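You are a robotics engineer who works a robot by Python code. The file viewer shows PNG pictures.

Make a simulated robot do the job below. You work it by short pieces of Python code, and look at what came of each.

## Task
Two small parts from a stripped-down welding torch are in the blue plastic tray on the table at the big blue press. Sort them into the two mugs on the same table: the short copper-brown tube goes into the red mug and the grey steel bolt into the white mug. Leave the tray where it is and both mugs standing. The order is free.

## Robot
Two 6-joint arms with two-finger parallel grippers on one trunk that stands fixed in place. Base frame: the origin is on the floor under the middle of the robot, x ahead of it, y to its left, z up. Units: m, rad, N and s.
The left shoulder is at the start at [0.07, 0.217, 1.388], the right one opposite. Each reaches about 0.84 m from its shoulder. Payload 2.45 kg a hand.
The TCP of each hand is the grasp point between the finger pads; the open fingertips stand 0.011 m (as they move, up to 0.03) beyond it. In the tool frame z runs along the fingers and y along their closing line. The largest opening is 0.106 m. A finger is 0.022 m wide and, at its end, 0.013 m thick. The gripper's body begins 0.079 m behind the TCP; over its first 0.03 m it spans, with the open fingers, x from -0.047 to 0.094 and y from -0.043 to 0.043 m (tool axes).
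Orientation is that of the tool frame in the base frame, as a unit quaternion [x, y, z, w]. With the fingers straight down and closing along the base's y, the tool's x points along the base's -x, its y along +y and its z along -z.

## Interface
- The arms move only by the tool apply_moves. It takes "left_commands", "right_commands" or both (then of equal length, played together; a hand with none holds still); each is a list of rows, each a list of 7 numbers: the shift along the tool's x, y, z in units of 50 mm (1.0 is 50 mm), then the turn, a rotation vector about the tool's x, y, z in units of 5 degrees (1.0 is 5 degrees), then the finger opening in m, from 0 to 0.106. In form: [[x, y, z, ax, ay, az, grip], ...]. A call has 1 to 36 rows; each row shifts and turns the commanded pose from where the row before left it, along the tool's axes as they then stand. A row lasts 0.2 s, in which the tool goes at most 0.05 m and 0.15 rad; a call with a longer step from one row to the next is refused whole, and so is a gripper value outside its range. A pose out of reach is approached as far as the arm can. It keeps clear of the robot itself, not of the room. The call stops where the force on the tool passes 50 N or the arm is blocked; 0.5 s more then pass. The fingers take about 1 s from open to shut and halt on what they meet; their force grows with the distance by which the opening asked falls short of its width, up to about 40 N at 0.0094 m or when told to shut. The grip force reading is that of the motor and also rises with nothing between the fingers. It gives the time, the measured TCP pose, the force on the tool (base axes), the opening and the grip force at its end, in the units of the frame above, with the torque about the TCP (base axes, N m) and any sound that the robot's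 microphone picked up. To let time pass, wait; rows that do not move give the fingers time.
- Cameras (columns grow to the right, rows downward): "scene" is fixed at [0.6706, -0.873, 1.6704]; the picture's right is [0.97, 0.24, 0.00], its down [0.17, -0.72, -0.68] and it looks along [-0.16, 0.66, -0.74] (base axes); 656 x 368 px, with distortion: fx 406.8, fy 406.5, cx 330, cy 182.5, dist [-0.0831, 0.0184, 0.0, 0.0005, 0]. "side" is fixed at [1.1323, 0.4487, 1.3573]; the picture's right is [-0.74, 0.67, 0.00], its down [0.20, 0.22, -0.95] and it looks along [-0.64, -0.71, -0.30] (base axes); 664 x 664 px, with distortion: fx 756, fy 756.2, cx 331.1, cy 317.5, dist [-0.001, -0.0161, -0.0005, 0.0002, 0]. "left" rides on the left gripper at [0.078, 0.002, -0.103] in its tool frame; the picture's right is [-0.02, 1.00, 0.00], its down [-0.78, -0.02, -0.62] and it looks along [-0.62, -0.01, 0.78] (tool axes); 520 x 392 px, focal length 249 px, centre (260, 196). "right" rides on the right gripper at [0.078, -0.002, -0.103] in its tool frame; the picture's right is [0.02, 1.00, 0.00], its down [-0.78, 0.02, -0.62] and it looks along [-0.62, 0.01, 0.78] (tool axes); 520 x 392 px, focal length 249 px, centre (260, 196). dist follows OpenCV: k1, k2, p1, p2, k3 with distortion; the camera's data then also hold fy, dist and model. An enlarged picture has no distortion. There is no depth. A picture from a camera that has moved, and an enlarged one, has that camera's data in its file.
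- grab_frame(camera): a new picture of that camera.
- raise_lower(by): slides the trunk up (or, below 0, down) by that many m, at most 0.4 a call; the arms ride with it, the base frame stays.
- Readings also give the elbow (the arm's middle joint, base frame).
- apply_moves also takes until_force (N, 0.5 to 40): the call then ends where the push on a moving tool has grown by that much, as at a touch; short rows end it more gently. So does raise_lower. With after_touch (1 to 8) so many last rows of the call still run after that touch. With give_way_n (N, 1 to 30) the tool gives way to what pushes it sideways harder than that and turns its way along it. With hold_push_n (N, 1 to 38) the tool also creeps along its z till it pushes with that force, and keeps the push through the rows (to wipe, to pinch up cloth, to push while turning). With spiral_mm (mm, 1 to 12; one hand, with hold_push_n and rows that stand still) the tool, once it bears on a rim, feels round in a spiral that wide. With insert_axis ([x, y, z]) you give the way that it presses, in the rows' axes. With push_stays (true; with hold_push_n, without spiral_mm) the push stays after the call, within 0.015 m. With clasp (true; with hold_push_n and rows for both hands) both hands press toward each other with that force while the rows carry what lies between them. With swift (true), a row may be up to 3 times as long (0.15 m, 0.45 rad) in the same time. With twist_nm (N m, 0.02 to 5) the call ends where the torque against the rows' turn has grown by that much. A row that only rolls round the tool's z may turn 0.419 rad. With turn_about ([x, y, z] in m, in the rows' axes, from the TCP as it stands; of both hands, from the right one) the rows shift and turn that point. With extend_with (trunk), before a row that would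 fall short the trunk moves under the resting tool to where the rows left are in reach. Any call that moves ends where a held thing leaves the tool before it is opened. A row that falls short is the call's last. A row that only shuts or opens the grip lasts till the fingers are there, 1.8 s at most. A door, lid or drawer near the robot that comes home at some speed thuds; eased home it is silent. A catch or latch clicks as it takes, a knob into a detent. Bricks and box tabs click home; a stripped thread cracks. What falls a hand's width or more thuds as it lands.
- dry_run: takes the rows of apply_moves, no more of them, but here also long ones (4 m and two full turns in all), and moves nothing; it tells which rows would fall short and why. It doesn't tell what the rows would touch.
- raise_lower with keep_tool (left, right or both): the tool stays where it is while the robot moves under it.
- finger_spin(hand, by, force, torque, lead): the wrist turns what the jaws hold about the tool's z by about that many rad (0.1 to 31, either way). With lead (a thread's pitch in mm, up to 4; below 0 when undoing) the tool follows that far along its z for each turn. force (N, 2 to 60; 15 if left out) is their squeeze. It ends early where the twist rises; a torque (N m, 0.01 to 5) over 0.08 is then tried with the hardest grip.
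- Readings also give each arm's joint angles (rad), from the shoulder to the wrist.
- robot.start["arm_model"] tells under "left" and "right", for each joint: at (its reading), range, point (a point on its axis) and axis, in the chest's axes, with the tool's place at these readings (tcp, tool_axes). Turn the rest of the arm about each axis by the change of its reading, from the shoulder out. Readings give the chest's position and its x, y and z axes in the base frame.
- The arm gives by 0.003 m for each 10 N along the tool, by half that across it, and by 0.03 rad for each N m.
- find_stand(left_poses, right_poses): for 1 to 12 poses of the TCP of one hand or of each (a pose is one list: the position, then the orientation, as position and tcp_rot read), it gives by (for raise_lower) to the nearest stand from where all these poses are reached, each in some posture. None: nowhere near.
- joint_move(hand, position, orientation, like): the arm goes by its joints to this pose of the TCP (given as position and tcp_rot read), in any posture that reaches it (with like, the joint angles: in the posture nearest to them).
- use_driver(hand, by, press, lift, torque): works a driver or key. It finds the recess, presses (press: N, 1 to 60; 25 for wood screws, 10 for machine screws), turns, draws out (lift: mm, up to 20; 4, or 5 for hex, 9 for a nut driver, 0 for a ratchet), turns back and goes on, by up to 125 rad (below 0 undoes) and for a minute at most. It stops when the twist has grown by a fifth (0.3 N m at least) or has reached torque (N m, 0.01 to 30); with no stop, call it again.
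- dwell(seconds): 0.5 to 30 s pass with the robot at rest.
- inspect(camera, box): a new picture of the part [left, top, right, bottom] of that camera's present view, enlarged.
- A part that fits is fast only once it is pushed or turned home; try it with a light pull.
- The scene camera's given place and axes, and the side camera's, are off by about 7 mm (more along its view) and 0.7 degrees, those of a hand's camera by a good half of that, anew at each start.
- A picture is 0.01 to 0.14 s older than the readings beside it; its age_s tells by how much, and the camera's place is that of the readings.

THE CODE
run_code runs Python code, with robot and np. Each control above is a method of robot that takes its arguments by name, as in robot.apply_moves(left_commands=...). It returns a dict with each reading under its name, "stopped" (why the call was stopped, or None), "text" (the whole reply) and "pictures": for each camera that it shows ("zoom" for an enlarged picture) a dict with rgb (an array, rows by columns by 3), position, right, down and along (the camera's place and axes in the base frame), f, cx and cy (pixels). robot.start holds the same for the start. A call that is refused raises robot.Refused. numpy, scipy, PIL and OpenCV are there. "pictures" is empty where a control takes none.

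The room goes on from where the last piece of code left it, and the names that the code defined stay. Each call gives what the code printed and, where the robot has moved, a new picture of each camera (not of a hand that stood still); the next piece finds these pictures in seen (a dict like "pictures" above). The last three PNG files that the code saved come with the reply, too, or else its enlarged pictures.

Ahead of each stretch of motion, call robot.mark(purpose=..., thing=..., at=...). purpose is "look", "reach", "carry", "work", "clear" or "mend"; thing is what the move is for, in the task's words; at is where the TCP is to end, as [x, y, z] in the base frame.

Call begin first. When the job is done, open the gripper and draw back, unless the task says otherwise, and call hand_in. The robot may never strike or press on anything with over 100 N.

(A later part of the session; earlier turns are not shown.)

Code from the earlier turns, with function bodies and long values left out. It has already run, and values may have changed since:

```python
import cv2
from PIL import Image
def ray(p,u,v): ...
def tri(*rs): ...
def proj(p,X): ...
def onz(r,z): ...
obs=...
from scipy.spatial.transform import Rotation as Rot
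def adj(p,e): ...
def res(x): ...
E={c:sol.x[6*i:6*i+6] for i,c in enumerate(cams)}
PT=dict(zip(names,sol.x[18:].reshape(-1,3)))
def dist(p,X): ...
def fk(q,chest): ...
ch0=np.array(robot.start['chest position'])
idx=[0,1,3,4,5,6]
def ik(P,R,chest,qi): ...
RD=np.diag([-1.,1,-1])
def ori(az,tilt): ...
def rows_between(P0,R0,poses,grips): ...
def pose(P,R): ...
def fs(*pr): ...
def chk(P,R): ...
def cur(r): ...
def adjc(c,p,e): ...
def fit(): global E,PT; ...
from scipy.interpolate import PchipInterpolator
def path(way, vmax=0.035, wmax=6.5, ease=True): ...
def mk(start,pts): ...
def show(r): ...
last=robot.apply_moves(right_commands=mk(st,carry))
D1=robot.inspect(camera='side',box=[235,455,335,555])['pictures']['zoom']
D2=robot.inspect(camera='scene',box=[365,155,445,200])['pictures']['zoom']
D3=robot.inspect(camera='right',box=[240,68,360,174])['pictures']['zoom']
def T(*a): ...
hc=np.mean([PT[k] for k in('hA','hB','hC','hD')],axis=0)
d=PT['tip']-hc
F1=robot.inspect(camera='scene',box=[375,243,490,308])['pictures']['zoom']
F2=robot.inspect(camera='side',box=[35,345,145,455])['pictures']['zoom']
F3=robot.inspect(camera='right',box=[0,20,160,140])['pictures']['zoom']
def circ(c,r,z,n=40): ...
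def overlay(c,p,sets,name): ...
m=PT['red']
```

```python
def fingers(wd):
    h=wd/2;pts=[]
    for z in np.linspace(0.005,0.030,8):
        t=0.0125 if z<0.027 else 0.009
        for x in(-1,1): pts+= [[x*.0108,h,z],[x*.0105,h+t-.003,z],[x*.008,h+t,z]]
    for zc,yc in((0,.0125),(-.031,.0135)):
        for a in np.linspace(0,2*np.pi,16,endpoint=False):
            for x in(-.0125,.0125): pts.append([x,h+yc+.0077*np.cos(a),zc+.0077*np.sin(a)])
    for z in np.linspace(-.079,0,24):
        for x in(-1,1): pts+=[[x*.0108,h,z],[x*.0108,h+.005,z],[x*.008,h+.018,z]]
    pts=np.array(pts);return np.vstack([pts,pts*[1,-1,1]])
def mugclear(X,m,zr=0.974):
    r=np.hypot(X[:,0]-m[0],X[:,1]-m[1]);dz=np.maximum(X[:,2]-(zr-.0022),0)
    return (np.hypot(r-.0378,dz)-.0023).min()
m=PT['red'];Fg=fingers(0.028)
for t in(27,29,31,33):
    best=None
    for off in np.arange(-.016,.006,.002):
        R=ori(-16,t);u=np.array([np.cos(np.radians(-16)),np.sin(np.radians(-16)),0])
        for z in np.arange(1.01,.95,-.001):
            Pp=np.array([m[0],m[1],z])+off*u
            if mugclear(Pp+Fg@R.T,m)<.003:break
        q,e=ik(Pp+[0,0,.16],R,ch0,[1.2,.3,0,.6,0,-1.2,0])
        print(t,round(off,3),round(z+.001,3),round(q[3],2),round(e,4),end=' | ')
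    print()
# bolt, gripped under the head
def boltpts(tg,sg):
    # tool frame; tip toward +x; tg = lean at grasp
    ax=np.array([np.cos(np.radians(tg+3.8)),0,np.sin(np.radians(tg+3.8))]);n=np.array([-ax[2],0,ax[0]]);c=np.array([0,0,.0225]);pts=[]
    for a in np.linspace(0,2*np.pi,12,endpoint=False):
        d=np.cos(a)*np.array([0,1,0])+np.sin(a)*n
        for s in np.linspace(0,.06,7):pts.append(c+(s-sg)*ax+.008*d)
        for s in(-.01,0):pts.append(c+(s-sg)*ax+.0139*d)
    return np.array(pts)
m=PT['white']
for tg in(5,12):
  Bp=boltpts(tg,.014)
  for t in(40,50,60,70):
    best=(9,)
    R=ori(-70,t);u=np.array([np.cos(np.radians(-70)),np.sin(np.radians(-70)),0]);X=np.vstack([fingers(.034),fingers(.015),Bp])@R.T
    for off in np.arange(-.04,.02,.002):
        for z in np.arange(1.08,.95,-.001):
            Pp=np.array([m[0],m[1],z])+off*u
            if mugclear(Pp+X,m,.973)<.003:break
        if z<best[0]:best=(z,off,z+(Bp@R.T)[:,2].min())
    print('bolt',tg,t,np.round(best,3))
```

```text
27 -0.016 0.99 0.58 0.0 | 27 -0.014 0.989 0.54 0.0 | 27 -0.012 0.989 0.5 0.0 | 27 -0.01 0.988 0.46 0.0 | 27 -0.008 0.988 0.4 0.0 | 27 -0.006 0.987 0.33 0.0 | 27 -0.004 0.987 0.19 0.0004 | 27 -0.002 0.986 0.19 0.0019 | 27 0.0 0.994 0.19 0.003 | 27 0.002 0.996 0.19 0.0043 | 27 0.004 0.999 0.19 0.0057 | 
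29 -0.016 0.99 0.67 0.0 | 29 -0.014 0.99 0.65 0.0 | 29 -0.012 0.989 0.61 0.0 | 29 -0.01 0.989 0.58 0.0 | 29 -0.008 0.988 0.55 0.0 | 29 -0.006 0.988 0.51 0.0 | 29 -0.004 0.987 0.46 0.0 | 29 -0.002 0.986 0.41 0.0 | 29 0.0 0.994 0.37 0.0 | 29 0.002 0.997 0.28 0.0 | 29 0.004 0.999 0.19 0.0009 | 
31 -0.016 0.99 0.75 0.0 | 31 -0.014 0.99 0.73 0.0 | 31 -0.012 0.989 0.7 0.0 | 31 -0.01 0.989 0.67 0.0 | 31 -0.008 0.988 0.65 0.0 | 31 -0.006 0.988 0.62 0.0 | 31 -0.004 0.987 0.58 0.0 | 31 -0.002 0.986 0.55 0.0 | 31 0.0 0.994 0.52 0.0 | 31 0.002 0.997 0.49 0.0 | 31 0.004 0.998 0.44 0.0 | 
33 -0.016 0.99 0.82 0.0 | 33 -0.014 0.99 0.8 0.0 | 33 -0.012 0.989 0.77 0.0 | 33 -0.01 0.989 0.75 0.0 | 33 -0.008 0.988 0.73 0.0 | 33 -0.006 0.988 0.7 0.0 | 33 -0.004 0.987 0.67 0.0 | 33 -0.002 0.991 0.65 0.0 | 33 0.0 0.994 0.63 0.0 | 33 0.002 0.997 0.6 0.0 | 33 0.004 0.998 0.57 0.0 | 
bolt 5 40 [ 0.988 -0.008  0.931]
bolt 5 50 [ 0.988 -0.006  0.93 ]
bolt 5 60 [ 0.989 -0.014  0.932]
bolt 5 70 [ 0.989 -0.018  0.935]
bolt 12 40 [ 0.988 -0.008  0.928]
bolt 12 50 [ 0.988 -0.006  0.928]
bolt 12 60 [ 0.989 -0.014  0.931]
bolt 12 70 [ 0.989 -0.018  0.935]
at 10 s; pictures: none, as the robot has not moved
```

```python
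import itertools
def boxpts(xr,yr,zr,n=5):return np.array(list(itertools.product(np.linspace(*xr,n),np.linspace(*yr,n),np.linspace(*zr,n))))
BODY=np.vstack([boxpts((-.033,.033),(-.043,.043),(-.135,-.079),7),boxpts((-.047,-.03),(-.02,.02),(-.135,-.079),7),boxpts((.06,.097),(-.02,.02),(-.11,-.079)),boxpts((.06,.115),(-.02,.02),(-.145,-.109)),
   np.array([[.042*np.cos(a),.042*np.sin(a),z] for a in np.linspace(0,6.28,24) for z in np.linspace(-.26,-.135,12)])])
CC=[PT[k][:2] for k in('c_near_right','c_far_right','c_far_left','c_near_left')]
def trayclear(X):
    best=9
    for a,b in zip(CC,CC[1:]+CC[:1]):
        d=b-a;s=np.clip((X[:,:2]-a)@d/(d@d),0,1);h=np.linalg.norm(X[:,:2]-a-s[:,None]*d,axis=1)
        best=min(best,np.hypot(np.maximum(h-.011,0),np.maximum(X[:,2]-1.008,0)).min())
    return best
def check(st,pts,extra=None,ch=None):
    q=np.array(last['right_joint angles']);ch=np.array(last['chest position']) if ch is None else ch
    for p in pts:
        R=ori(p[3],p[4]);q,e=ik(np.array(p[:3]),R,ch,q);X=np.vstack([BODY,fingers(max(p[5],.015))]+([extra] if extra is not None else []))
        print(np.round(p,3),q[idx].round(2),round(e,4),'tray',round(trayclear(np.array(p[:3])+X@R.T),3))
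P,R=cur(last);az0=np.degrees(np.arctan2(R[1,1],R[0,1]))-90;t0=np.degrees(np.arccos(-R[2,2]));print(az0,t0)
RT=ori(18,28);tb=PT['tube']
GT=np.array([0.7167,-0.1013,0.9165])-0.022*RT[:,2]
st=[*P,az0,t0,.0043]
reach=path([st,[0.645,-0.155,1.065,22,24,.05],[*(GT-0.06*RT[:,2]),18,28,.05],[*GT,18,28,.05]],vmax=.028)
check(st,reach)
rows=rows_between(P,R,[(p[:3],ori(p[3],p[4])) for p in reach],[p[5] for p in reach])
t=robot.dry_run(right_commands=rows)['text'];print(t)
assert 'every row is in reach' in t and min(trayclear(p[:3]+np.vstack([BODY,fingers(.05)])@ori(p[3],p[4]).T) for p in reach)>.025
robot.mark(purpose='reach',thing='short copper-brown tube',at=[float(x) for x in GT])
last=robot.apply_moves(right_commands=rows);show(last);st=list(reach[-1])
B1=robot.inspect(camera='side',box=[215,440,335,560])['pictures']['zoom']
B2=robot.inspect(camera='scene',box=[350,130,460,195])['pictures']['zoom']
B3=robot.inspect(camera='right',box=[180,70,340,210])['pictures']['zoom']
```

```text
31.050607587440723 14.986610040597279
[ 0.604 -0.239  1.12  30.25  15.783  0.009] [ 0.64  0.15  1.53  0.3  -1.93 -0.47] 0.0 tray 0.08
[ 0.61  -0.223  1.114 28.687 17.338  0.019] [ 0.63  0.11  1.53  0.26 -1.89 -0.44] 0.0 tray 0.074
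[ 0.62  -0.2    1.102 26.457 19.558  0.033] [ 0.61  0.05  1.52  0.2  -1.82 -0.4 ] 0.0 tray 0.066
[ 0.631 -0.18   1.088 24.398 21.608  0.044] [ 0.59 -0.01  1.49  0.14 -1.73 -0.37] 0.0 tray 0.061
[ 0.641 -0.161  1.071 22.556 23.445  0.05 ] [ 0.58 -0.06  1.44  0.09 -1.64 -0.35] 0.0 tray 0.06
[ 0.652 -0.144  1.052 20.919 25.08   0.05 ] [ 0.57 -0.1   1.38  0.05 -1.54 -0.32] 0.0 tray 0.064
[ 0.662 -0.131  1.031 19.425 26.574  0.05 ] [ 0.57 -0.13  1.31  0.02 -1.43 -0.29] 0.0 tray 0.067
[ 0.671 -0.119  1.008 18.336 27.664  0.05 ] [ 0.57 -0.15  1.22 -0.   -1.33 -0.27] 0.0 tray 0.074
[ 0.682 -0.112  0.984 18.    28.     0.05 ] [ 0.61 -0.15  1.09 -0.01 -1.22 -0.26] 0.0 tray 0.072
[ 0.694 -0.107  0.96  18.    28.     0.05 ] [ 0.67 -0.15  0.92 -0.   -1.11 -0.25] 0.0 tray 0.073
[ 0.703 -0.105  0.944 18.    28.     0.05 ] [ 0.72 -0.15  0.77  0.01 -1.02 -0.25] 0.0 tray 0.072
[ 0.707 -0.104  0.936 18.    28.     0.05 ] [ 0.76 -0.14  0.68  0.01 -0.97 -0.25] 0.0 tray 0.072
every row is in reach
{'stopped': None, 'time_s': 12.7, 'right_position': [0.7072, -0.1038, 0.9358], 'right_tcp_rot': [-0.152, 0.958, 0.035, 0.239], 'right_ft_force': [-0.6, 0.0, 0.2], 'right_wrist_torque': [-0.01, 0.0, 0.01], 'right_width': 0.0494, 'right_finger_force': 0.0, 'right_joint angles': [0.737, -0.148, 0.0, 0.733, -0.002, -0.995, -0.241], 'right_elbow': [0.2894, -0.1731, 1.1906], 'chest position': [0.0049, 0.0011, 1.3872]}
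right joints allow a turn about the tool's z of: [3.142, -2.618]
at 13 s; pictures: scene, right, side, 126_zoom.png, 127_zoom.png, 128_zoom.png
```

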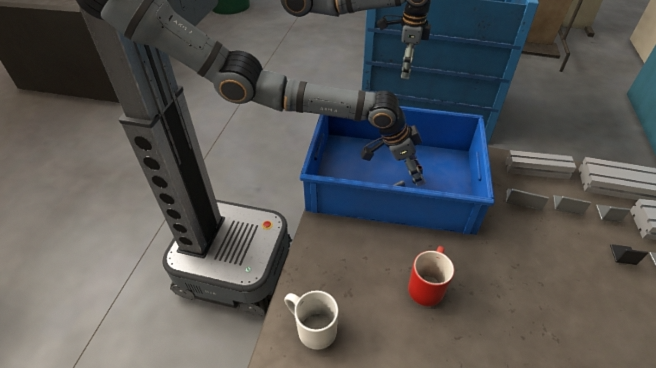

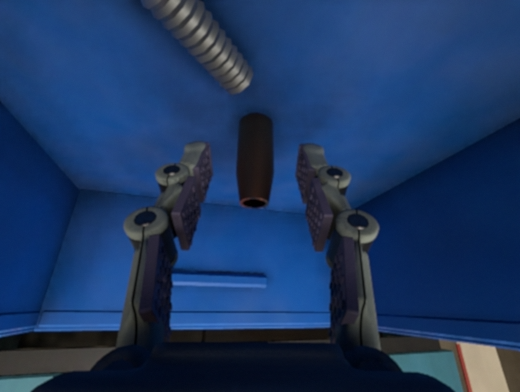

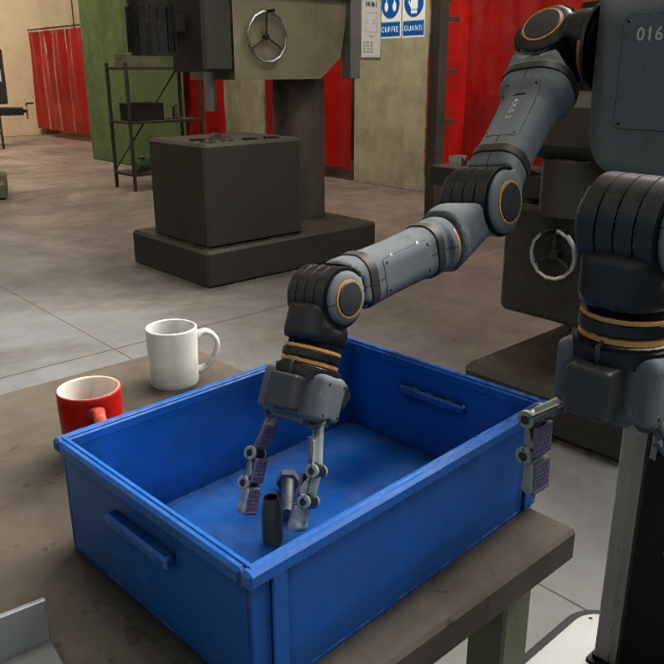

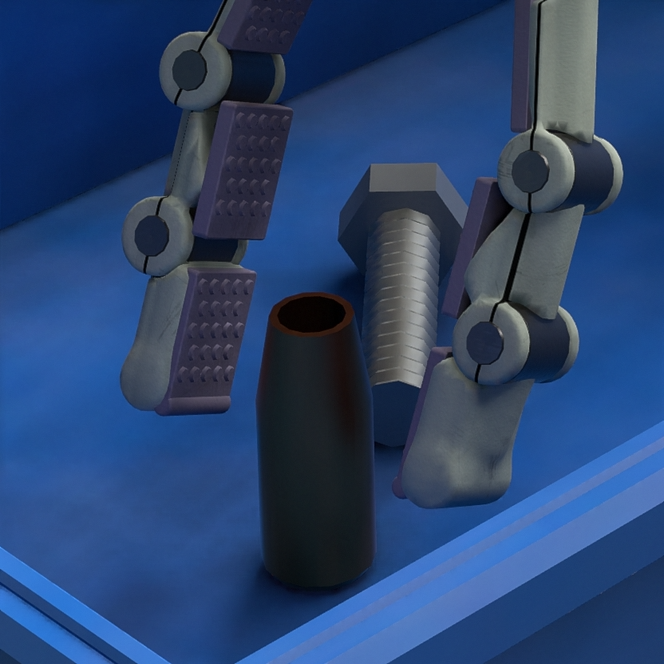

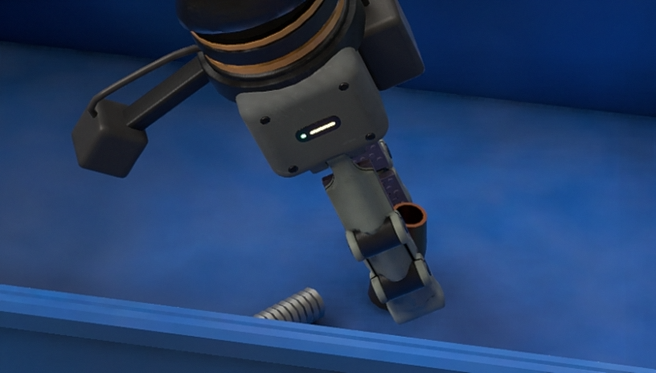

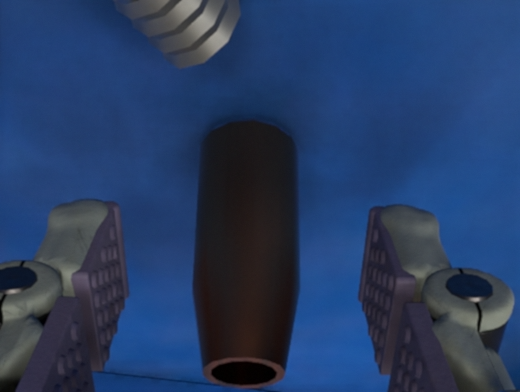

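```python
last=robot.apply_moves(right_commands=[[0,0,0,0,0,0,0.0]]);show(last)
H0=robot.inspect(camera='right',box=[180,90,340,230])['pictures']['zoom']
assert 0.017<last['right_width']<0.024
m=PT['red'];u=np.array([np.cos(np.radians(-16)),np.sin(np.radians(-16)),0]);GR=np.array([m[0],m[1],0.990])-0.009*u
st=[*GT,18,28,0.]
lift=path([st,[GT[0],GT[1],GT[2]+0.035,18,28,0.]],vmax=.015)
carry=path([lift[-1],[0.707,-0.115,1.03,17,28,0.],[0.712,-0.18,1.095,9,28,0.],[0.725,-0.27,1.118,-2,28.5,0.],[GR[0],GR[1],1.13,-16,29,0.]],vmax=.026)
check(st,np.vstack([lift,carry]))
t=robot.dry_run(right_commands=mk(st,np.vstack([lift,carry])))['text'];print(t)
assert 'every row is in reach' in t
robot.mark(purpose='carry',thing='short copper-brown tube into the red mug',at=[float(x) for x in GR])
last=robot.apply_moves(right_commands=mk(st,lift));show(last);st=list(lift[-1])
H1=robot.inspect(camera='right',box=[180,90,340,230])['pictures']['zoom']
B1=robot.inspect(camera='side',box=[215,420,335,540])['pictures']['zoom']
```

```text
{'stopped': None, 'time_s': 13.6, 'right_position': [0.7073, -0.1039, 0.9362], 'right_tcp_rot': [-0.152, 0.958, 0.035, 0.239], 'right_ft_force': [-0.2, 0.5, 1.0], 'right_mean force': [-0.05, 0.24, 0.21], 'right_wrist_torque': [-0.01, -0.03, 0.03], 'right_width': 0.0219, 'right_finger_force': 40.0, 'right_joint angles': [0.738, -0.147, 0.0, 0.73, -0.002, -0.995, -0.241], 'right_elbow': [0.289, -0.172, 1.189], 'chest position': [0.0046, 0.0012, 1.3872]}
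right joints allow a turn about the tool's z of: [3.142, -2.618]
[ 0.707 -0.104  0.94  18.    28.     0.   ] [ 0.76 -0.14  0.7   0.01 -0.99 -0.25] 0.0 tray 0.072
[ 0.707 -0.104  0.948 18.    28.     0.   ] [ 0.75 -0.14  0.74  0.01 -1.02 -0.25] 0.0 tray 0.073
[ 0.707 -0.104  0.959 18.    28.     0.   ] [ 0.74 -0.14  0.8   0.01 -1.06 -0.24] 0.0 tray 0.075
[ 0.707 -0.104  0.967 18.    28.     0.   ] [ 0.73 -0.15  0.83  0.   -1.09 -0.24] 0.0 tray 0.076
[ 0.707 -0.104  0.971 18.    28.     0.   ] [ 0.73 -0.15  0.84  0.   -1.11 -0.24] 0.0 tray 0.076
[ 0.707 -0.105  0.979 17.978 28.     0.   ] [ 0.73 -0.15  0.88  0.   -1.13 -0.24] 0.0 tray 0.077
[ 0.707 -0.107  0.996 17.813 28.     0.   ] [ 0.73 -0.15  0.93 -0.   -1.19 -0.24] 0.0 tray 0.08
[ 0.707 -0.112  1.02  17.302 28.     0.   ] [ 0.73 -0.15  1.01 -0.   -1.26 -0.23] 0.0 tray 0.086
[ 0.707 -0.121  1.043 16.338 28.     0.   ] [ 0.73 -0.14  1.07  0.   -1.33 -0.22] 0.0 tray 0.092
[ 0.708 -0.136  1.063 14.502 28.     0.   ] [ 0.75 -0.11  1.11  0.01 -1.38 -0.2 ] 0.0 tray 0.088
[ 0.71  -0.154  1.079 12.204 28.     0.   ] [ 0.76 -0.08  1.14  0.02 -1.42 -0.17] 0.0 tray 0.079
[ 0.712 -0.175  1.093  9.614 28.     0.   ] [ 0.78 -0.05  1.16  0.03 -1.45 -0.14] 0.0 tray 0.073
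[ 0.714 -0.198  1.102  6.77  28.047  0.   ] [ 0.79 -0.01  1.17  0.05 -1.47 -0.11] 0.0 tray 0.069
[ 0.717 -0.221  1.109  3.787 28.189  0.   ] [ 0.81  0.03  1.16  0.06 -1.47 -0.07] 0.0 tray 0.07
[ 0.721 -0.245  1.114  0.833 28.357  0.   ] [ 0.83  0.07  1.14  0.07 -1.47 -0.04] 0.0 tray 0.075
[ 0.725 -0.27   1.118 -1.956 28.498  0.   ] [ 0.85  0.11  1.1   0.09 -1.46 -0.02] 0.0 tray 0.078
[ 0.729 -0.294  1.121 -4.564 28.601  0.   ] [ 0.88  0.15  1.06  0.1  -1.44  0.  ] 0.0 tray 0.084
[ 0.734 -0.318  1.124 -7.08  28.699  0.   ] [ 0.91  0.18  1.    0.11 -1.42  0.02] 0.0 tray 0.096
[ 0.739 -0.342  1.126 -9.493 28.789  0.   ] [ 0.95  0.22  0.93  0.12 -1.39  0.03] 0.0 tray 0.111
[  0.745  -0.366   1.128 -11.792  28.87    0.   ] [ 1.    0.25  0.83  0.12 -1.35  0.03] 0.0 tray 0.129
[  0.751  -0.39    1.13  -13.965  28.941   0.   ] [ 1.07  0.27  0.71  0.12 -1.29  0.03] 0.0 tray 0.148
[  0.755  -0.406   1.13  -15.338  28.982   0.   ] [ 1.13  0.29  0.6   0.11 -1.24  0.03] 0.0 tray 0.161
[  0.758  -0.414   1.13  -16.     29.      0.   ] [ 1.17  0.29  0.52  0.1  -1.2   0.02] 0.0 tray 0.168
every row is in reach
{'stopped': None, 'time_s': 15.0, 'right_position': [0.7069, -0.1054, 0.97], 'right_tcp_rot': [-0.152, 0.959, 0.035, 0.238], 'right_ft_force': [0.0, 0.0, -0.1], 'right_wrist_torque': [-0.02, -0.02, -0.01], 'right_width': 0.0219, 'right_finger_force': 40.4, 'right_joint angles': [0.71, -0.155, 0.0, 0.885, -0.01, -1.122, -0.239], 'right_elbow': [0.2854, -0.1691, 1.1847], 'chest position': [0.005, 0.0011, 1.3872]}
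right joints allow a turn about the tool's z of: [3.142, -2.618]
at 15 s; pictures: scene, right, side, 131_zoom.png, 134_zoom.png, 135_zoom.png
```

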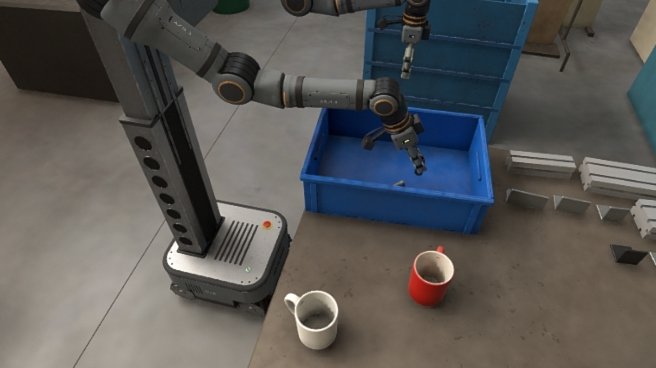

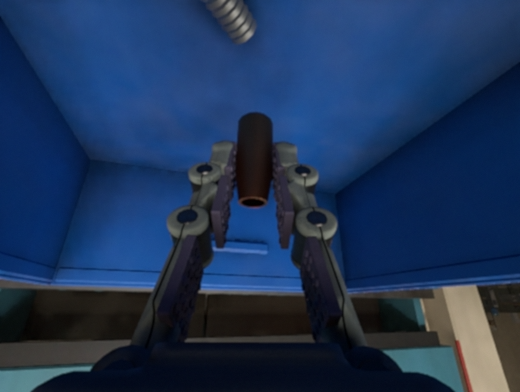

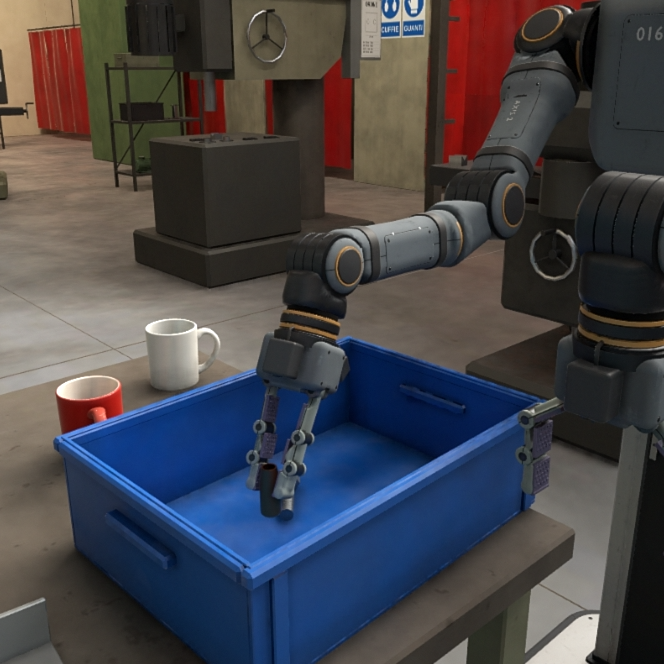

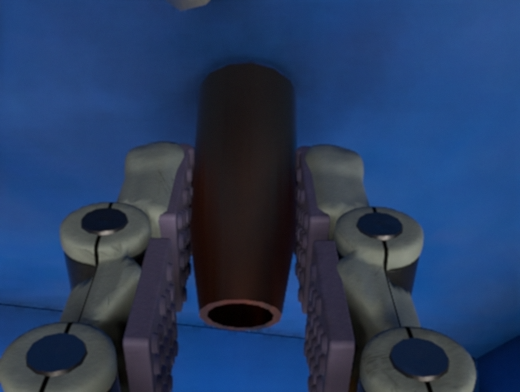

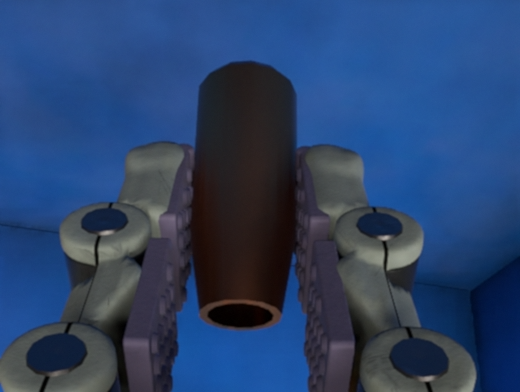

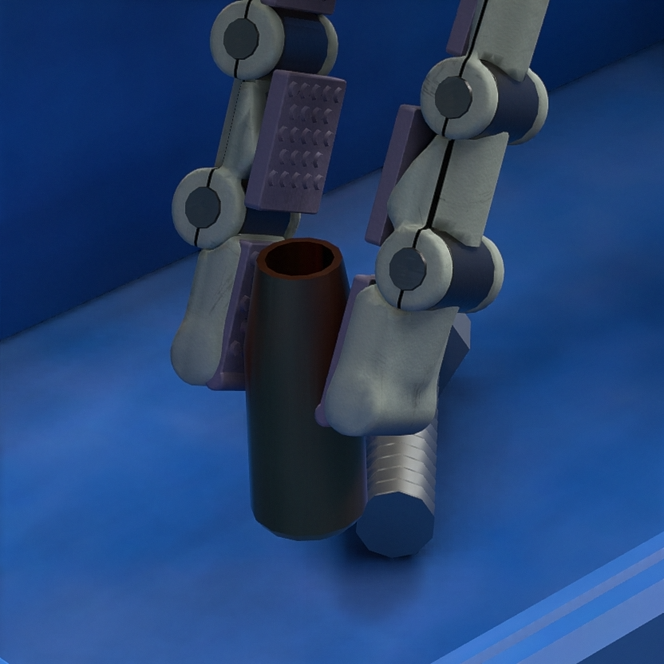

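```python
last=robot.apply_moves(right_commands=mk(st,carry));show(last);st=list(carry[-1])
C1=robot.inspect(camera='side',box=[20,240,200,440])['pictures']['zoom']
C2=robot.inspect(camera='scene',box=[350,195,530,310])['pictures']['zoom']
C3=robot.inspect(camera='right',box=[150,10,370,220])['pictures']['zoom']
P,R=cur(last)
tt=RT.T@(PT['tube']-np.array([0.7073,-0.1039,0.9362]))
for c,p in(('side',C1),('scene',C2),('right',C3)): print(c,proj(adjc(c,p,E[c]),P+R@tt),proj(adjc(c,p,E[c]),PT['red']))
```

```text
{'stopped': None, 'time_s': 19.8, 'right_position': [0.7561, -0.4153, 1.1321], 'right_tcp_rot': [0.133, 0.959, -0.036, 0.247], 'right_ft_force': [0.2, -1.0, -0.1], 'right_wrist_torque': [0.03, -0.04, -0.04], 'right_width': 0.0219, 'right_finger_force': 40.0, 'right_joint angles': [1.119, 0.297, 0.0, 0.632, 0.108, -1.258, 0.035], 'right_elbow': [0.341, -0.3022, 1.2892], 'chest position': [0.0063, 0.0, 1.3882]}
right joints allow a turn about the tool's z of: [2.967, -2.967]
side [215.1061  84.479 ] [259.0303 489.4763]
scene [357.4083  73.8248] [303.7803 231.5639]
right [249.2573 359.3603] [263.3958   4.3253]
at 20 s; pictures: scene, right, side, 138_zoom.png, 139_zoom.png, 140_zoom.png
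```

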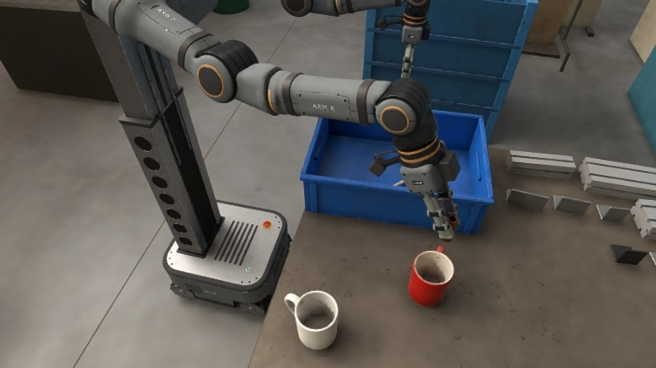

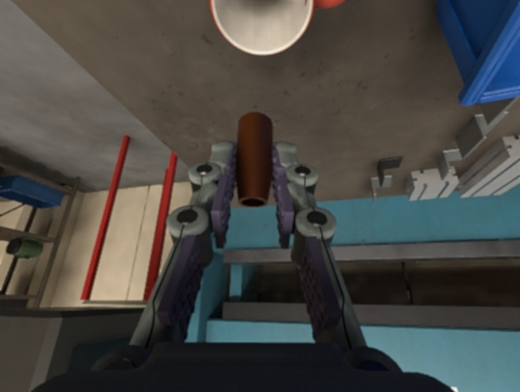

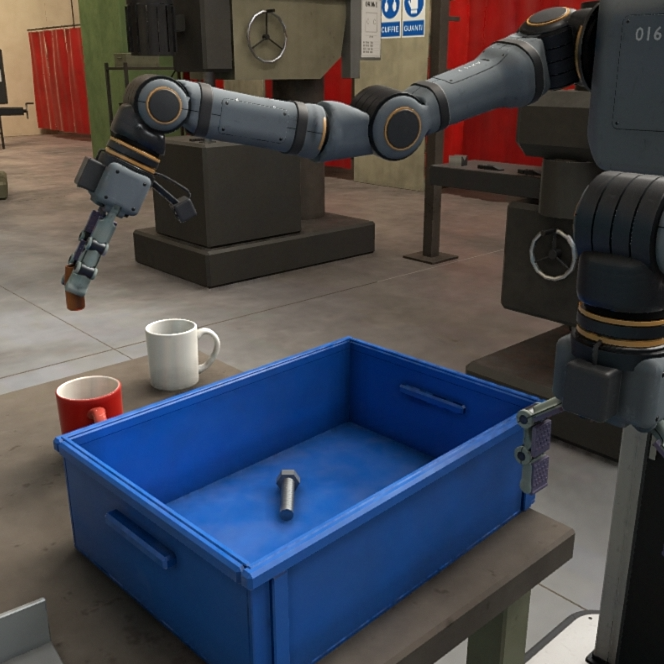

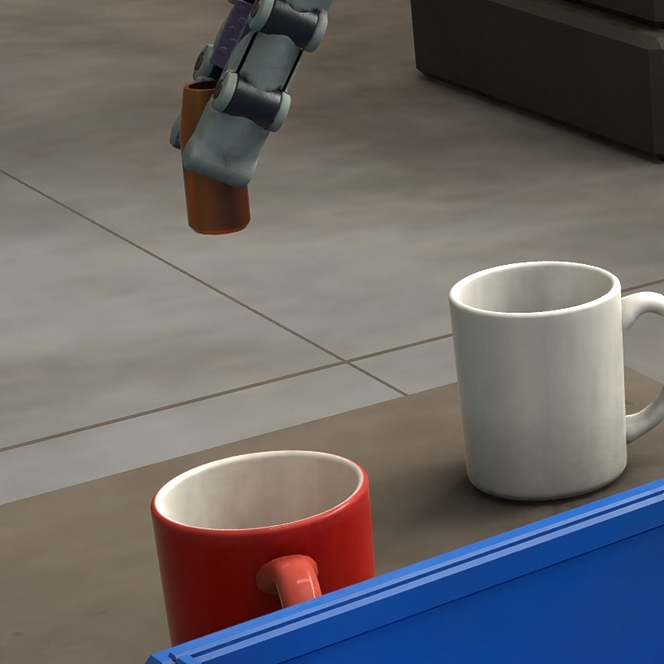

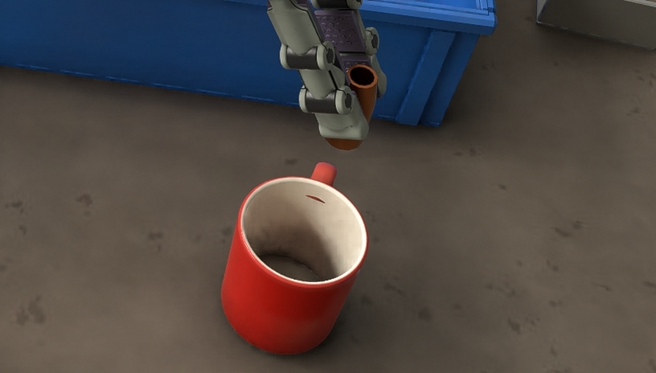

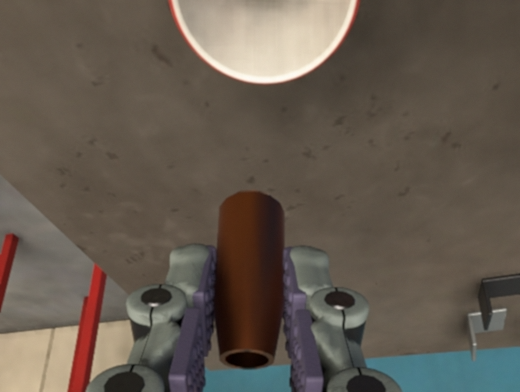

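```python
last=robot.raise_lower(by=-0.14,until_force=4);show(last);print(last['left_position'],last['left_ft_force'])
C1=robot.inspect(camera='side',box=[35,325,145,435])['pictures']['zoom']
C2=robot.inspect(camera='scene',box=[375,230,495,305])['pictures']['zoom']
C3=robot.inspect(camera='right',box=[150,60,370,240])['pictures']['zoom']
```

```text
{'stopped': None, 'time_s': 29.3, 'right_position': [0.7572, -0.4133, 0.9905], 'right_tcp_rot': [0.133, 0.959, -0.036, 0.247], 'right_ft_force': [-0.5, -0.2, -0.4], 'right_wrist_torque': [0.0, 0.03, 0.03], 'right_width': 0.0219, 'right_finger_force': 39.5, 'right_joint angles': [1.119, 0.295, 0.0, 0.628, 0.108, -1.253, 0.037], 'right_elbow': [0.3384, -0.3038, 1.1495], 'chest position': [0.0056, -0.0006, 1.2506]}
[0.6417, 0.2158, 0.9033] [0.5, -1.0, -0.4]
at 29 s; pictures: scene, right, left, side, 143_zoom.png, 144_zoom.png, 145_zoom.png
```

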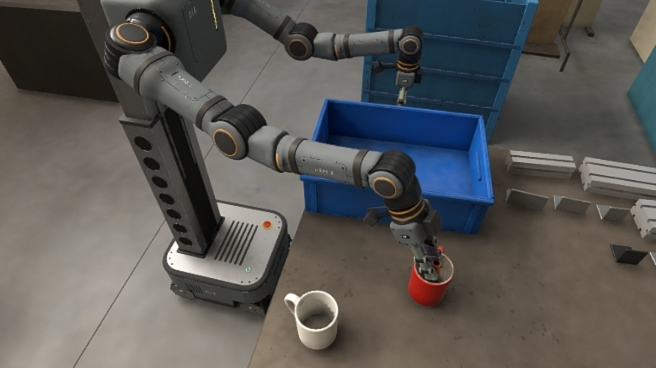

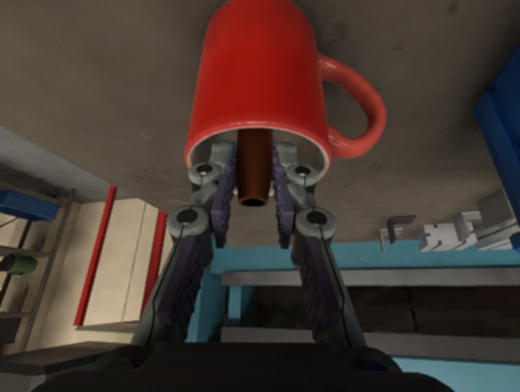

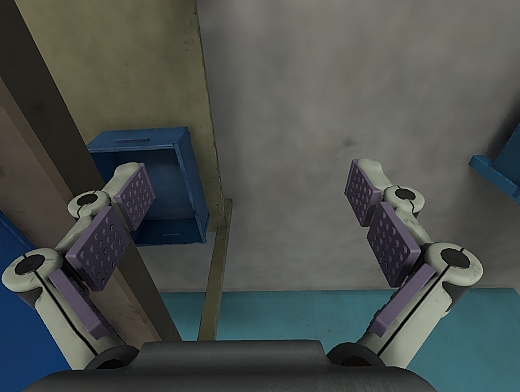

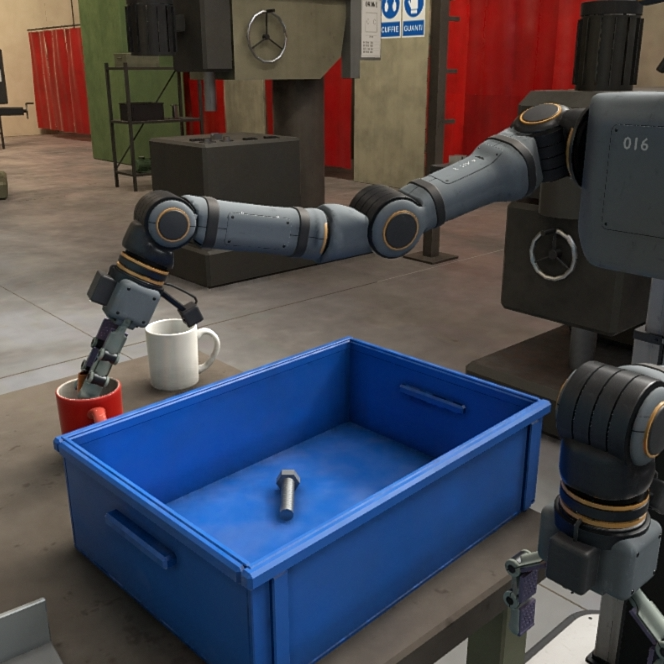

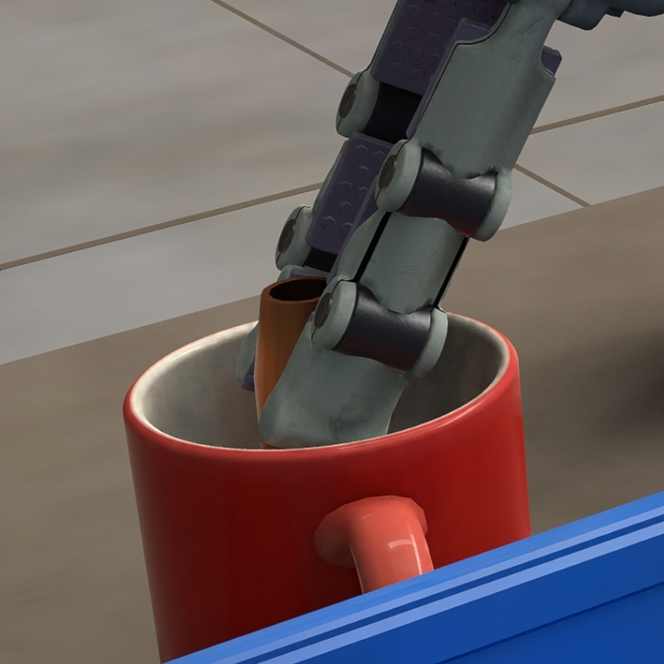

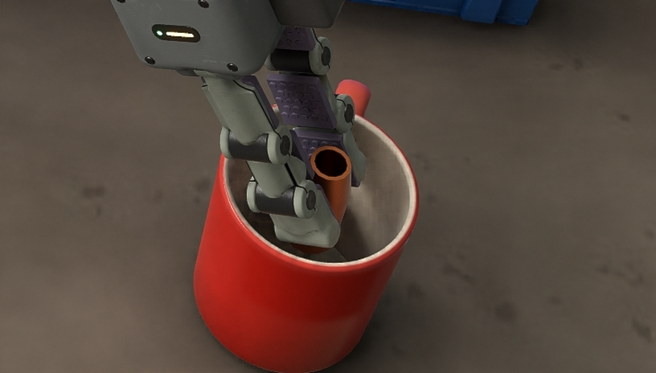

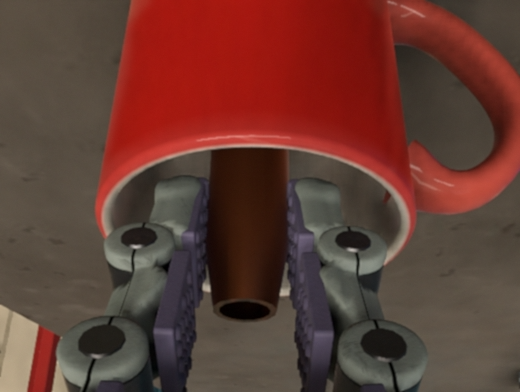

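```python
P,R=cur(last)
robot.mark(purpose='clear',thing='short copper-brown tube in the red mug',at=[float(P[0]),float(P[1]),float(P[2]+0.10)])
last=robot.apply_moves(right_commands=[[0,0,0,0,0,0,0.028]]);show(last)
C2=robot.inspect(camera='scene',box=[375,230,495,305])['pictures']['zoom']
```

```text
{'stopped': None, 'time_s': 30.0, 'right_position': [0.7569, -0.4134, 0.9909], 'right_tcp_rot': [0.134, 0.958, -0.036, 0.251], 'right_ft_force': [0.3, 0.2, 0.2], 'right_mean force': [0.1, 0.02, -0.12], 'right_wrist_torque': [0.03, -0.03, -0.01], 'right_width': 0.0285, 'right_finger_force': 0.1, 'right_joint angles': [1.107, 0.297, 0.0, 0.649, 0.115, -1.255, 0.038], 'right_elbow': [0.3358, -0.3034, 1.1496], 'chest position': [0.0055, -0.0006, 1.2506]}
right joints allow a turn about the tool's z of: [2.967, -2.967]
at 30 s; pictures: scene, right, side, 148_zoom.png
```

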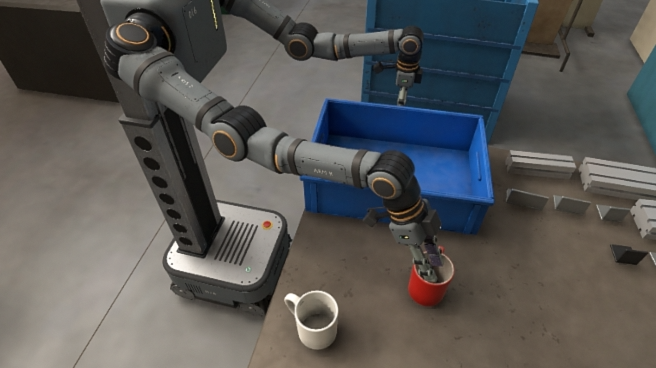

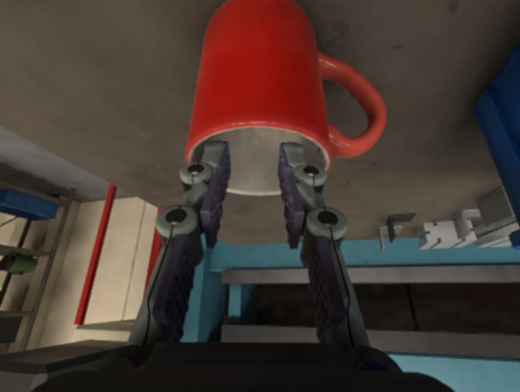

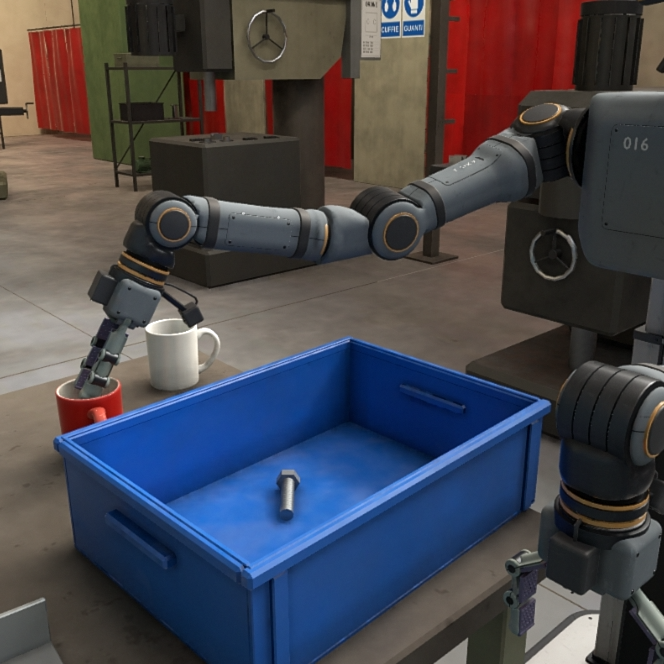

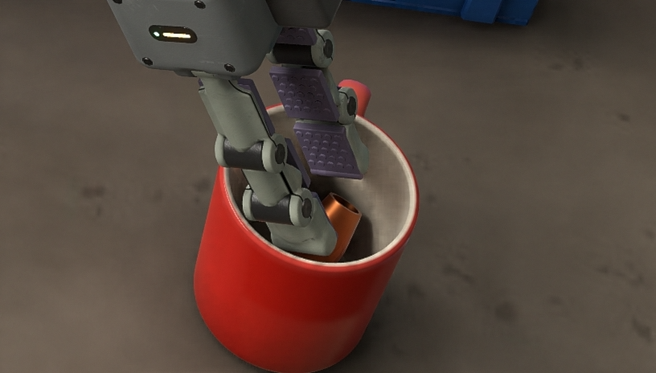

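```python
def ori3(yaw,lx,ly): return Rot.from_rotvec(np.radians([ly,-lx,0])).as_matrix()@Rot.from_euler('z',yaw,degrees=True).as_matrix()@RD
def L(az,t):return [t*np.cos(np.radians(az)),t*np.sin(np.radians(az))]
assert np.allclose(ori3(-16,*L(-16,29)),ori(-16,29))
def path3(way,vmax=0.03,wmax=7):
    W=np.array(way,float)
    def cost(D):return np.maximum(np.linalg.norm(np.diff(D[:,:3],axis=0),axis=1)/vmax,np.array([np.degrees(Rot.from_matrix(ori3(*a[3:6]).T@ori3(*b[3:6])).magnitude()) for a,b in zip(D,D[1:])])/wmax)
    s=np.r_[0,np.cumsum(np.maximum(cost(W),1e-3))];f=PchipInterpolator(s,W,axis=0)
    u=np.linspace(0,s[-1],400);c=np.r_[0,np.cumsum(cost(f(u)))];n=2
    while True:
        v=np.array([min(1,(i+1)/3,(n-i)/3) for i in range(n)])
        if v.sum()>=c[-1]:break
        n+=1
    return f(np.interp(np.cumsum(v)/v.sum()*c[-1],c,u))
def mk3(st,pts):return rows_between(st[:3],ori3(*st[3:6]),[(p[:3],ori3(*p[3:6])) for p in pts],[p[6] for p in pts])
def check3(pts,extra=None):
    q=np.array(last['right_joint angles']);ch=np.array(last['chest position'])
    for p in pts:
        R=ori3(*p[3:6]);q,e=ik(np.array(p[:3]),R,ch,q);X=np.array(p[:3])+np.vstack([BODY,fingers(max(p[6],.015))]+([extra] if extra is not None and p[6]<.01 else []))@R.T
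        J=fk(q,ch)[2];arm=np.vstack([np.linspace(J[3],J[4],6),np.linspace(J[4],J[5],12)])
        print(np.round(p[:3],3),np.round(p[3:6]),q[idx].round(2),round(e,4),'tray',round(trayclear(X),3),'arm',round(trayclear(arm)-.045,3),'mugs',round(min(mugclear(X,PT['red']),mugclear(X,PT['white'],.973)),3))
P,R=cur(last)
st=[*P,-16,*L(-16,29.2),.028]
AZ=49.2;YB=AZ-180;TG=10
RB2=ori3(YB,*L(AZ,TG));sp=np.array([0.6422,-0.1666,0.8947])+0.0145*np.array([.652,.755,-.066])
GB2=sp-0.0215*RB2[:,2];print(GB2,(GB2+fingers(.016)@RB2.T)[:,2].min())
pre2=GB2-0.04*RB2[:,2]
out=path3([st,[.743,-.408,1.04,-20,*L(-16,29),.028],[.715,-.34,1.09,-58,*L(-5,26),.04],[.68,-.22,1.085,-105,*L(15,21),.05],[.648,-.165,1.02,YB,*L(35,14),.05],[*pre2,YB,*L(AZ,TG),.05]])
w=PT['white'];AW=-70;TW=50;u=np.array([np.cos(np.radians(AW)),np.sin(np.radians(AW)),0]);GW=np.array([w[0],w[1],.990])-.007*u
car=path3([[*GB2,YB,*L(AZ,TG),0],[.652,-.16,1.0,YB,*L(38,12),0],[.655,-.195,1.075,YB+8,*L(5,20),0],[.64,-.30,1.10,-105,*L(-35,28),0],[.59,-.48,1.09,-78,*L(-64,44),0],[GW[0],GW[1],1.055,AW,*L(AW,TW),0]],vmax=.025,wmax=6)
allp=np.vstack([out,[[*GB2,YB,*L(AZ,TG),.05]],car,[[*GW,AW,*L(AW,TW),0]]]);print(len(out),len(car))
Bp=boltpts(TG,.0145)
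check3(allp,Bp)
print(robot.dry_run(right_commands=mk3(st,out))['text'])
print(robot.dry_run(right_commands=mk3(st,np.vstack([allp[:-1:2],allp[-1:]])))['text'])
```

```text
[ 0.6492 -0.1585  0.9149] 0.8834967337805935
24 25
[ 0.754 -0.413  1.   ] [-16.  28.  -8.] [ 1.13  0.29  0.62  0.11 -1.26  0.04] 0.0 tray 0.09 arm 0.105 mugs 0.008
[ 0.75  -0.412  1.019] [-18.  28.  -8.] [ 1.11  0.3   0.71  0.11 -1.33  0.07] 0.0 tray 0.095 arm 0.109 mugs 0.019
[ 0.741 -0.406  1.045] [-21.  28.  -8.] [ 1.09  0.3   0.83  0.12 -1.43  0.15] 0.0 tray 0.1 arm 0.113 mugs 0.04
[ 0.734 -0.396  1.062] [-28.  28.  -7.] [ 1.08  0.3   0.91  0.13 -1.51  0.28] 0.0 tray 0.101 arm 0.115 mugs 0.054
[ 0.729 -0.385  1.072] [-34.  27.  -6.] [ 1.08  0.29  0.95  0.14 -1.56  0.4 ] 0.0 tray 0.104 arm 0.115 mugs 0.064
[ 0.726 -0.374  1.08 ] [-41.  27.  -5.] [ 1.08  0.28  0.99  0.14 -1.6   0.53] 0.0 tray 0.102 arm 0.115 mugs 0.072
[ 0.722 -0.362  1.086] [-47.  27.  -4.] [ 1.07  0.27  1.02  0.15 -1.64  0.66] 0.0 tray 0.096 arm 0.114 mugs 0.08
[ 0.718 -0.35   1.089] [-53.  26.  -3.] [ 1.06  0.26  1.06  0.16 -1.67  0.79] 0.0 tray 0.09 arm 0.112 mugs 0.086
[ 0.714 -0.337  1.09 ] [-60.  26.  -2.] [ 1.05  0.24  1.09  0.17 -1.7   0.92] 0.0 tray 0.083 arm 0.108 mugs 0.091
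[ 0.709 -0.322  1.09 ] [-66.  25.  -1.] [ 1.04  0.22  1.13  0.17 -1.73  1.05] 0.0 tray 0.074 arm 0.104 mugs 0.099
[ 0.705 -0.306  1.09 ] [-72.  25.   0.] [ 1.02  0.2   1.16  0.17 -1.76  1.18] 0.0 tray 0.059 arm 0.101 mugs 0.11
[ 0.701 -0.289  1.089] [-79.  24.   1.] [ 1.01  0.17  1.18  0.17 -1.78  1.31] 0.0 tray 0.046 arm 0.097 mugs 0.124
[ 0.696 -0.272  1.088] [-85.  23.   2.] [ 1.    0.15  1.21  0.17 -1.81  1.45] 0.0 tray 0.04 arm 0.095 mugs 0.139
[ 0.692 -0.255  1.088] [-91.  23.   3.] [ 0.99  0.12  1.23  0.16 -1.83  1.58] 0.0 tray 0.039 arm 0.093 mugs 0.152
[ 0.687 -0.238  1.087] [-98.  22.   4.] [ 0.99  0.09  1.25  0.16 -1.86  1.71] 0.0 tray 0.038 arm 0.091 mugs 0.162
[ 0.681 -0.223  1.085] [-104.   20.    5.] [ 0.98  0.06  1.26  0.15 -1.88  1.84] 0.0 tray 0.043 arm 0.089 mugs 0.172
[ 0.675 -0.208  1.081] [-110.   19.    6.] [ 0.97  0.04  1.28  0.14 -1.91  1.97] 0.0 tray 0.051 arm 0.086 mugs 0.181
[ 0.668 -0.195  1.072] [-117.   18.    7.] [ 0.95  0.01  1.29  0.13 -1.93  2.09] 0.0 tray 0.047 arm 0.082 mugs 0.188
[ 0.66  -0.182  1.059] [-123.   16.    7.] [ 0.92 -0.02  1.3   0.12 -1.94  2.21] 0.0 tray 0.044 arm 0.076 mugs 0.194
[ 0.652 -0.17   1.039] [-129.   14.    8.] [ 0.89 -0.04  1.29  0.11 -1.94  2.33] 0.0 tray 0.044 arm 0.067 mugs 0.198
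[ 0.647 -0.165  1.012] [-131.   11.    8.] [ 0.86 -0.05  1.25  0.11 -1.92  2.36] 0.0 tray 0.038 arm 0.057 mugs 0.196
[ 0.645 -0.164  0.983] [-131.    8.    8.] [ 0.84 -0.05  1.2   0.1  -1.89  2.36] 0.0 tray 0.034 arm 0.045 mugs 0.194
[ 0.645 -0.164  0.964] [-131.    7.    8.] [ 0.83 -0.05  1.16  0.1  -1.86  2.35] 0.0 tray 0.032 arm 0.037 mugs 0.192
[ 0.645 -0.164  0.954] [-131.    7.    8.] [ 0.83 -0.05  1.13  0.1  -1.84  2.35] 0.0 tray 0.024 arm 0.034 mugs 0.191
[ 0.649 -0.158  0.915] [-131.    7.    8.] [ 0.81 -0.06  1.04  0.09 -1.73  2.34] 0.0 tray 0.019 arm 0.019 mugs 0.187
[ 0.649 -0.158  0.923] [-131.    7.    8.] [ 0.82 -0.06  1.05  0.09 -1.75  2.34] 0.0 tray 0.019 arm 0.022 mugs 0.188
[ 0.65  -0.159  0.939] [-131.    7.    8.] [ 0.83 -0.06  1.08  0.09 -1.79  2.35] 0.0 tray 0.021 arm 0.029 mugs 0.19
[ 0.651 -0.159  0.963] [-131.    8.    8.] [ 0.85 -0.06  1.12  0.09 -1.83  2.35] 0.0 tray 0.034 arm 0.039 mugs 0.196
[ 0.652 -0.16   0.987] [-131.    9.    7.] [ 0.87 -0.06  1.17  0.09 -1.88  2.36] 0.0 tray 0.051 arm 0.05 mugs 0.205
[ 0.652 -0.161  1.011] [-131.   10.    7.] [ 0.89 -0.06  1.21  0.08 -1.91  2.36] 0.0 tray 0.053 arm 0.059 mugs 0.213
[ 0.653 -0.168  1.035] [-129.   13.    6.] [ 0.89 -0.06  1.28  0.06 -1.93  2.32] 0.0 tray 0.049 arm 0.066 mugs 0.212
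[ 0.654 -0.179  1.056] [-126.   17.    4.] [ 0.89 -0.05  1.35  0.03 -1.94  2.26] 0.0 tray 0.044 arm 0.072 mugs 0.207
[ 0.655 -0.194  1.074] [-123.   20.    2.] [ 0.89 -0.04  1.41 -0.   -1.95  2.17] 0.0 tray 0.042 arm 0.076 mugs 0.198
[ 0.654 -0.215  1.084] [-119.   21.   -2.] [ 0.89 -0.02  1.44 -0.05 -1.96  2.06] 0.0 tray 0.044 arm 0.078 mugs 0.186
[ 0.651 -0.236  1.091] [-115.   22.   -5.] [ 0.88  0.    1.47 -0.1  -1.97  1.96] 0.0 tray 0.049 arm 0.079 mugs 0.174
[ 0.647 -0.258  1.096] [-112.   22.   -9.] [ 0.88  0.02  1.49 -0.15 -1.97  1.85] 0.0 tray 0.053 arm 0.079 mugs 0.164
[ 0.643 -0.281  1.099] [-108.   23.  -13.] [ 0.86  0.05  1.52 -0.19 -1.96  1.74] 0.0 tray 0.05 arm 0.079 mugs 0.156
[ 0.639 -0.305  1.1  ] [-104.   23.  -17.] [ 0.85  0.08  1.54 -0.23 -1.96  1.64] 0.0 tray 0.049 arm 0.078 mugs 0.148
[ 0.634 -0.328  1.1  ] [-100.   23.  -20.] [ 0.83  0.12  1.56 -0.25 -1.94  1.54] 0.0 tray 0.057 arm 0.077 mugs 0.141
[ 0.629 -0.352  1.099] [-97.  22. -23.] [ 0.81  0.16  1.57 -0.27 -1.93  1.44] 0.0 tray 0.074 arm 0.077 mugs 0.129
[ 0.623 -0.375  1.098] [-93.  22. -27.] [ 0.79  0.2   1.58 -0.28 -1.92  1.35] 0.0 tray 0.093 arm 0.077 mugs 0.122
[ 0.616 -0.399  1.097] [-90.  21. -30.] [ 0.76  0.25  1.59 -0.29 -1.9   1.27] 0.0 tray 0.099 arm 0.079 mugs 0.119
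[ 0.609 -0.422  1.096] [-86.  21. -33.] [ 0.74  0.29  1.6  -0.29 -1.88  1.2 ] 0.0 tray 0.096 arm 0.083 mugs 0.12
[ 0.602 -0.445  1.094] [-83.  20. -35.] [ 0.71  0.34  1.61 -0.28 -1.86  1.13] 0.0 tray 0.097 arm 0.089 mugs 0.109
[ 0.594 -0.467  1.091] [-80.  20. -38.] [ 0.68  0.4   1.62 -0.28 -1.84  1.07] 0.0 tray 0.098 arm 0.098 mugs 0.087
[ 0.586 -0.49   1.088] [-77.  19. -41.] [ 0.65  0.45  1.62 -0.26 -1.81  1.02] 0.0 tray 0.102 arm 0.109 mugs 0.067
[ 0.578 -0.511  1.079] [-74.  18. -43.] [ 0.6   0.5   1.63 -0.24 -1.78  0.99] 0.0 tray 0.105 arm 0.119 mugs 0.049
[ 0.569 -0.53   1.068] [-72.  18. -45.] [ 0.55  0.55  1.63 -0.22 -1.74  0.97] 0.0 tray 0.105 arm 0.127 mugs 0.037
[ 0.563 -0.542  1.059] [-71.  17. -46.] [ 0.51  0.59  1.62 -0.21 -1.71  0.97] 0.0 tray 0.107 arm 0.132 mugs 0.035
[ 0.56  -0.548  1.055] [-70.  17. -47.] [ 0.5   0.6   1.62 -0.2  -1.7   0.97] 0.0 tray 0.109 arm 0.134 mugs 0.036
[ 0.56  -0.548  0.99 ] [-70.  17. -47.] [ 0.4   0.56  1.56 -0.24 -1.57  1.05] 0.0 tray 0.096 arm 0.103 mugs 0.009
every row is in reach
every row is in reach
at 31 s; pictures: scene, side
```

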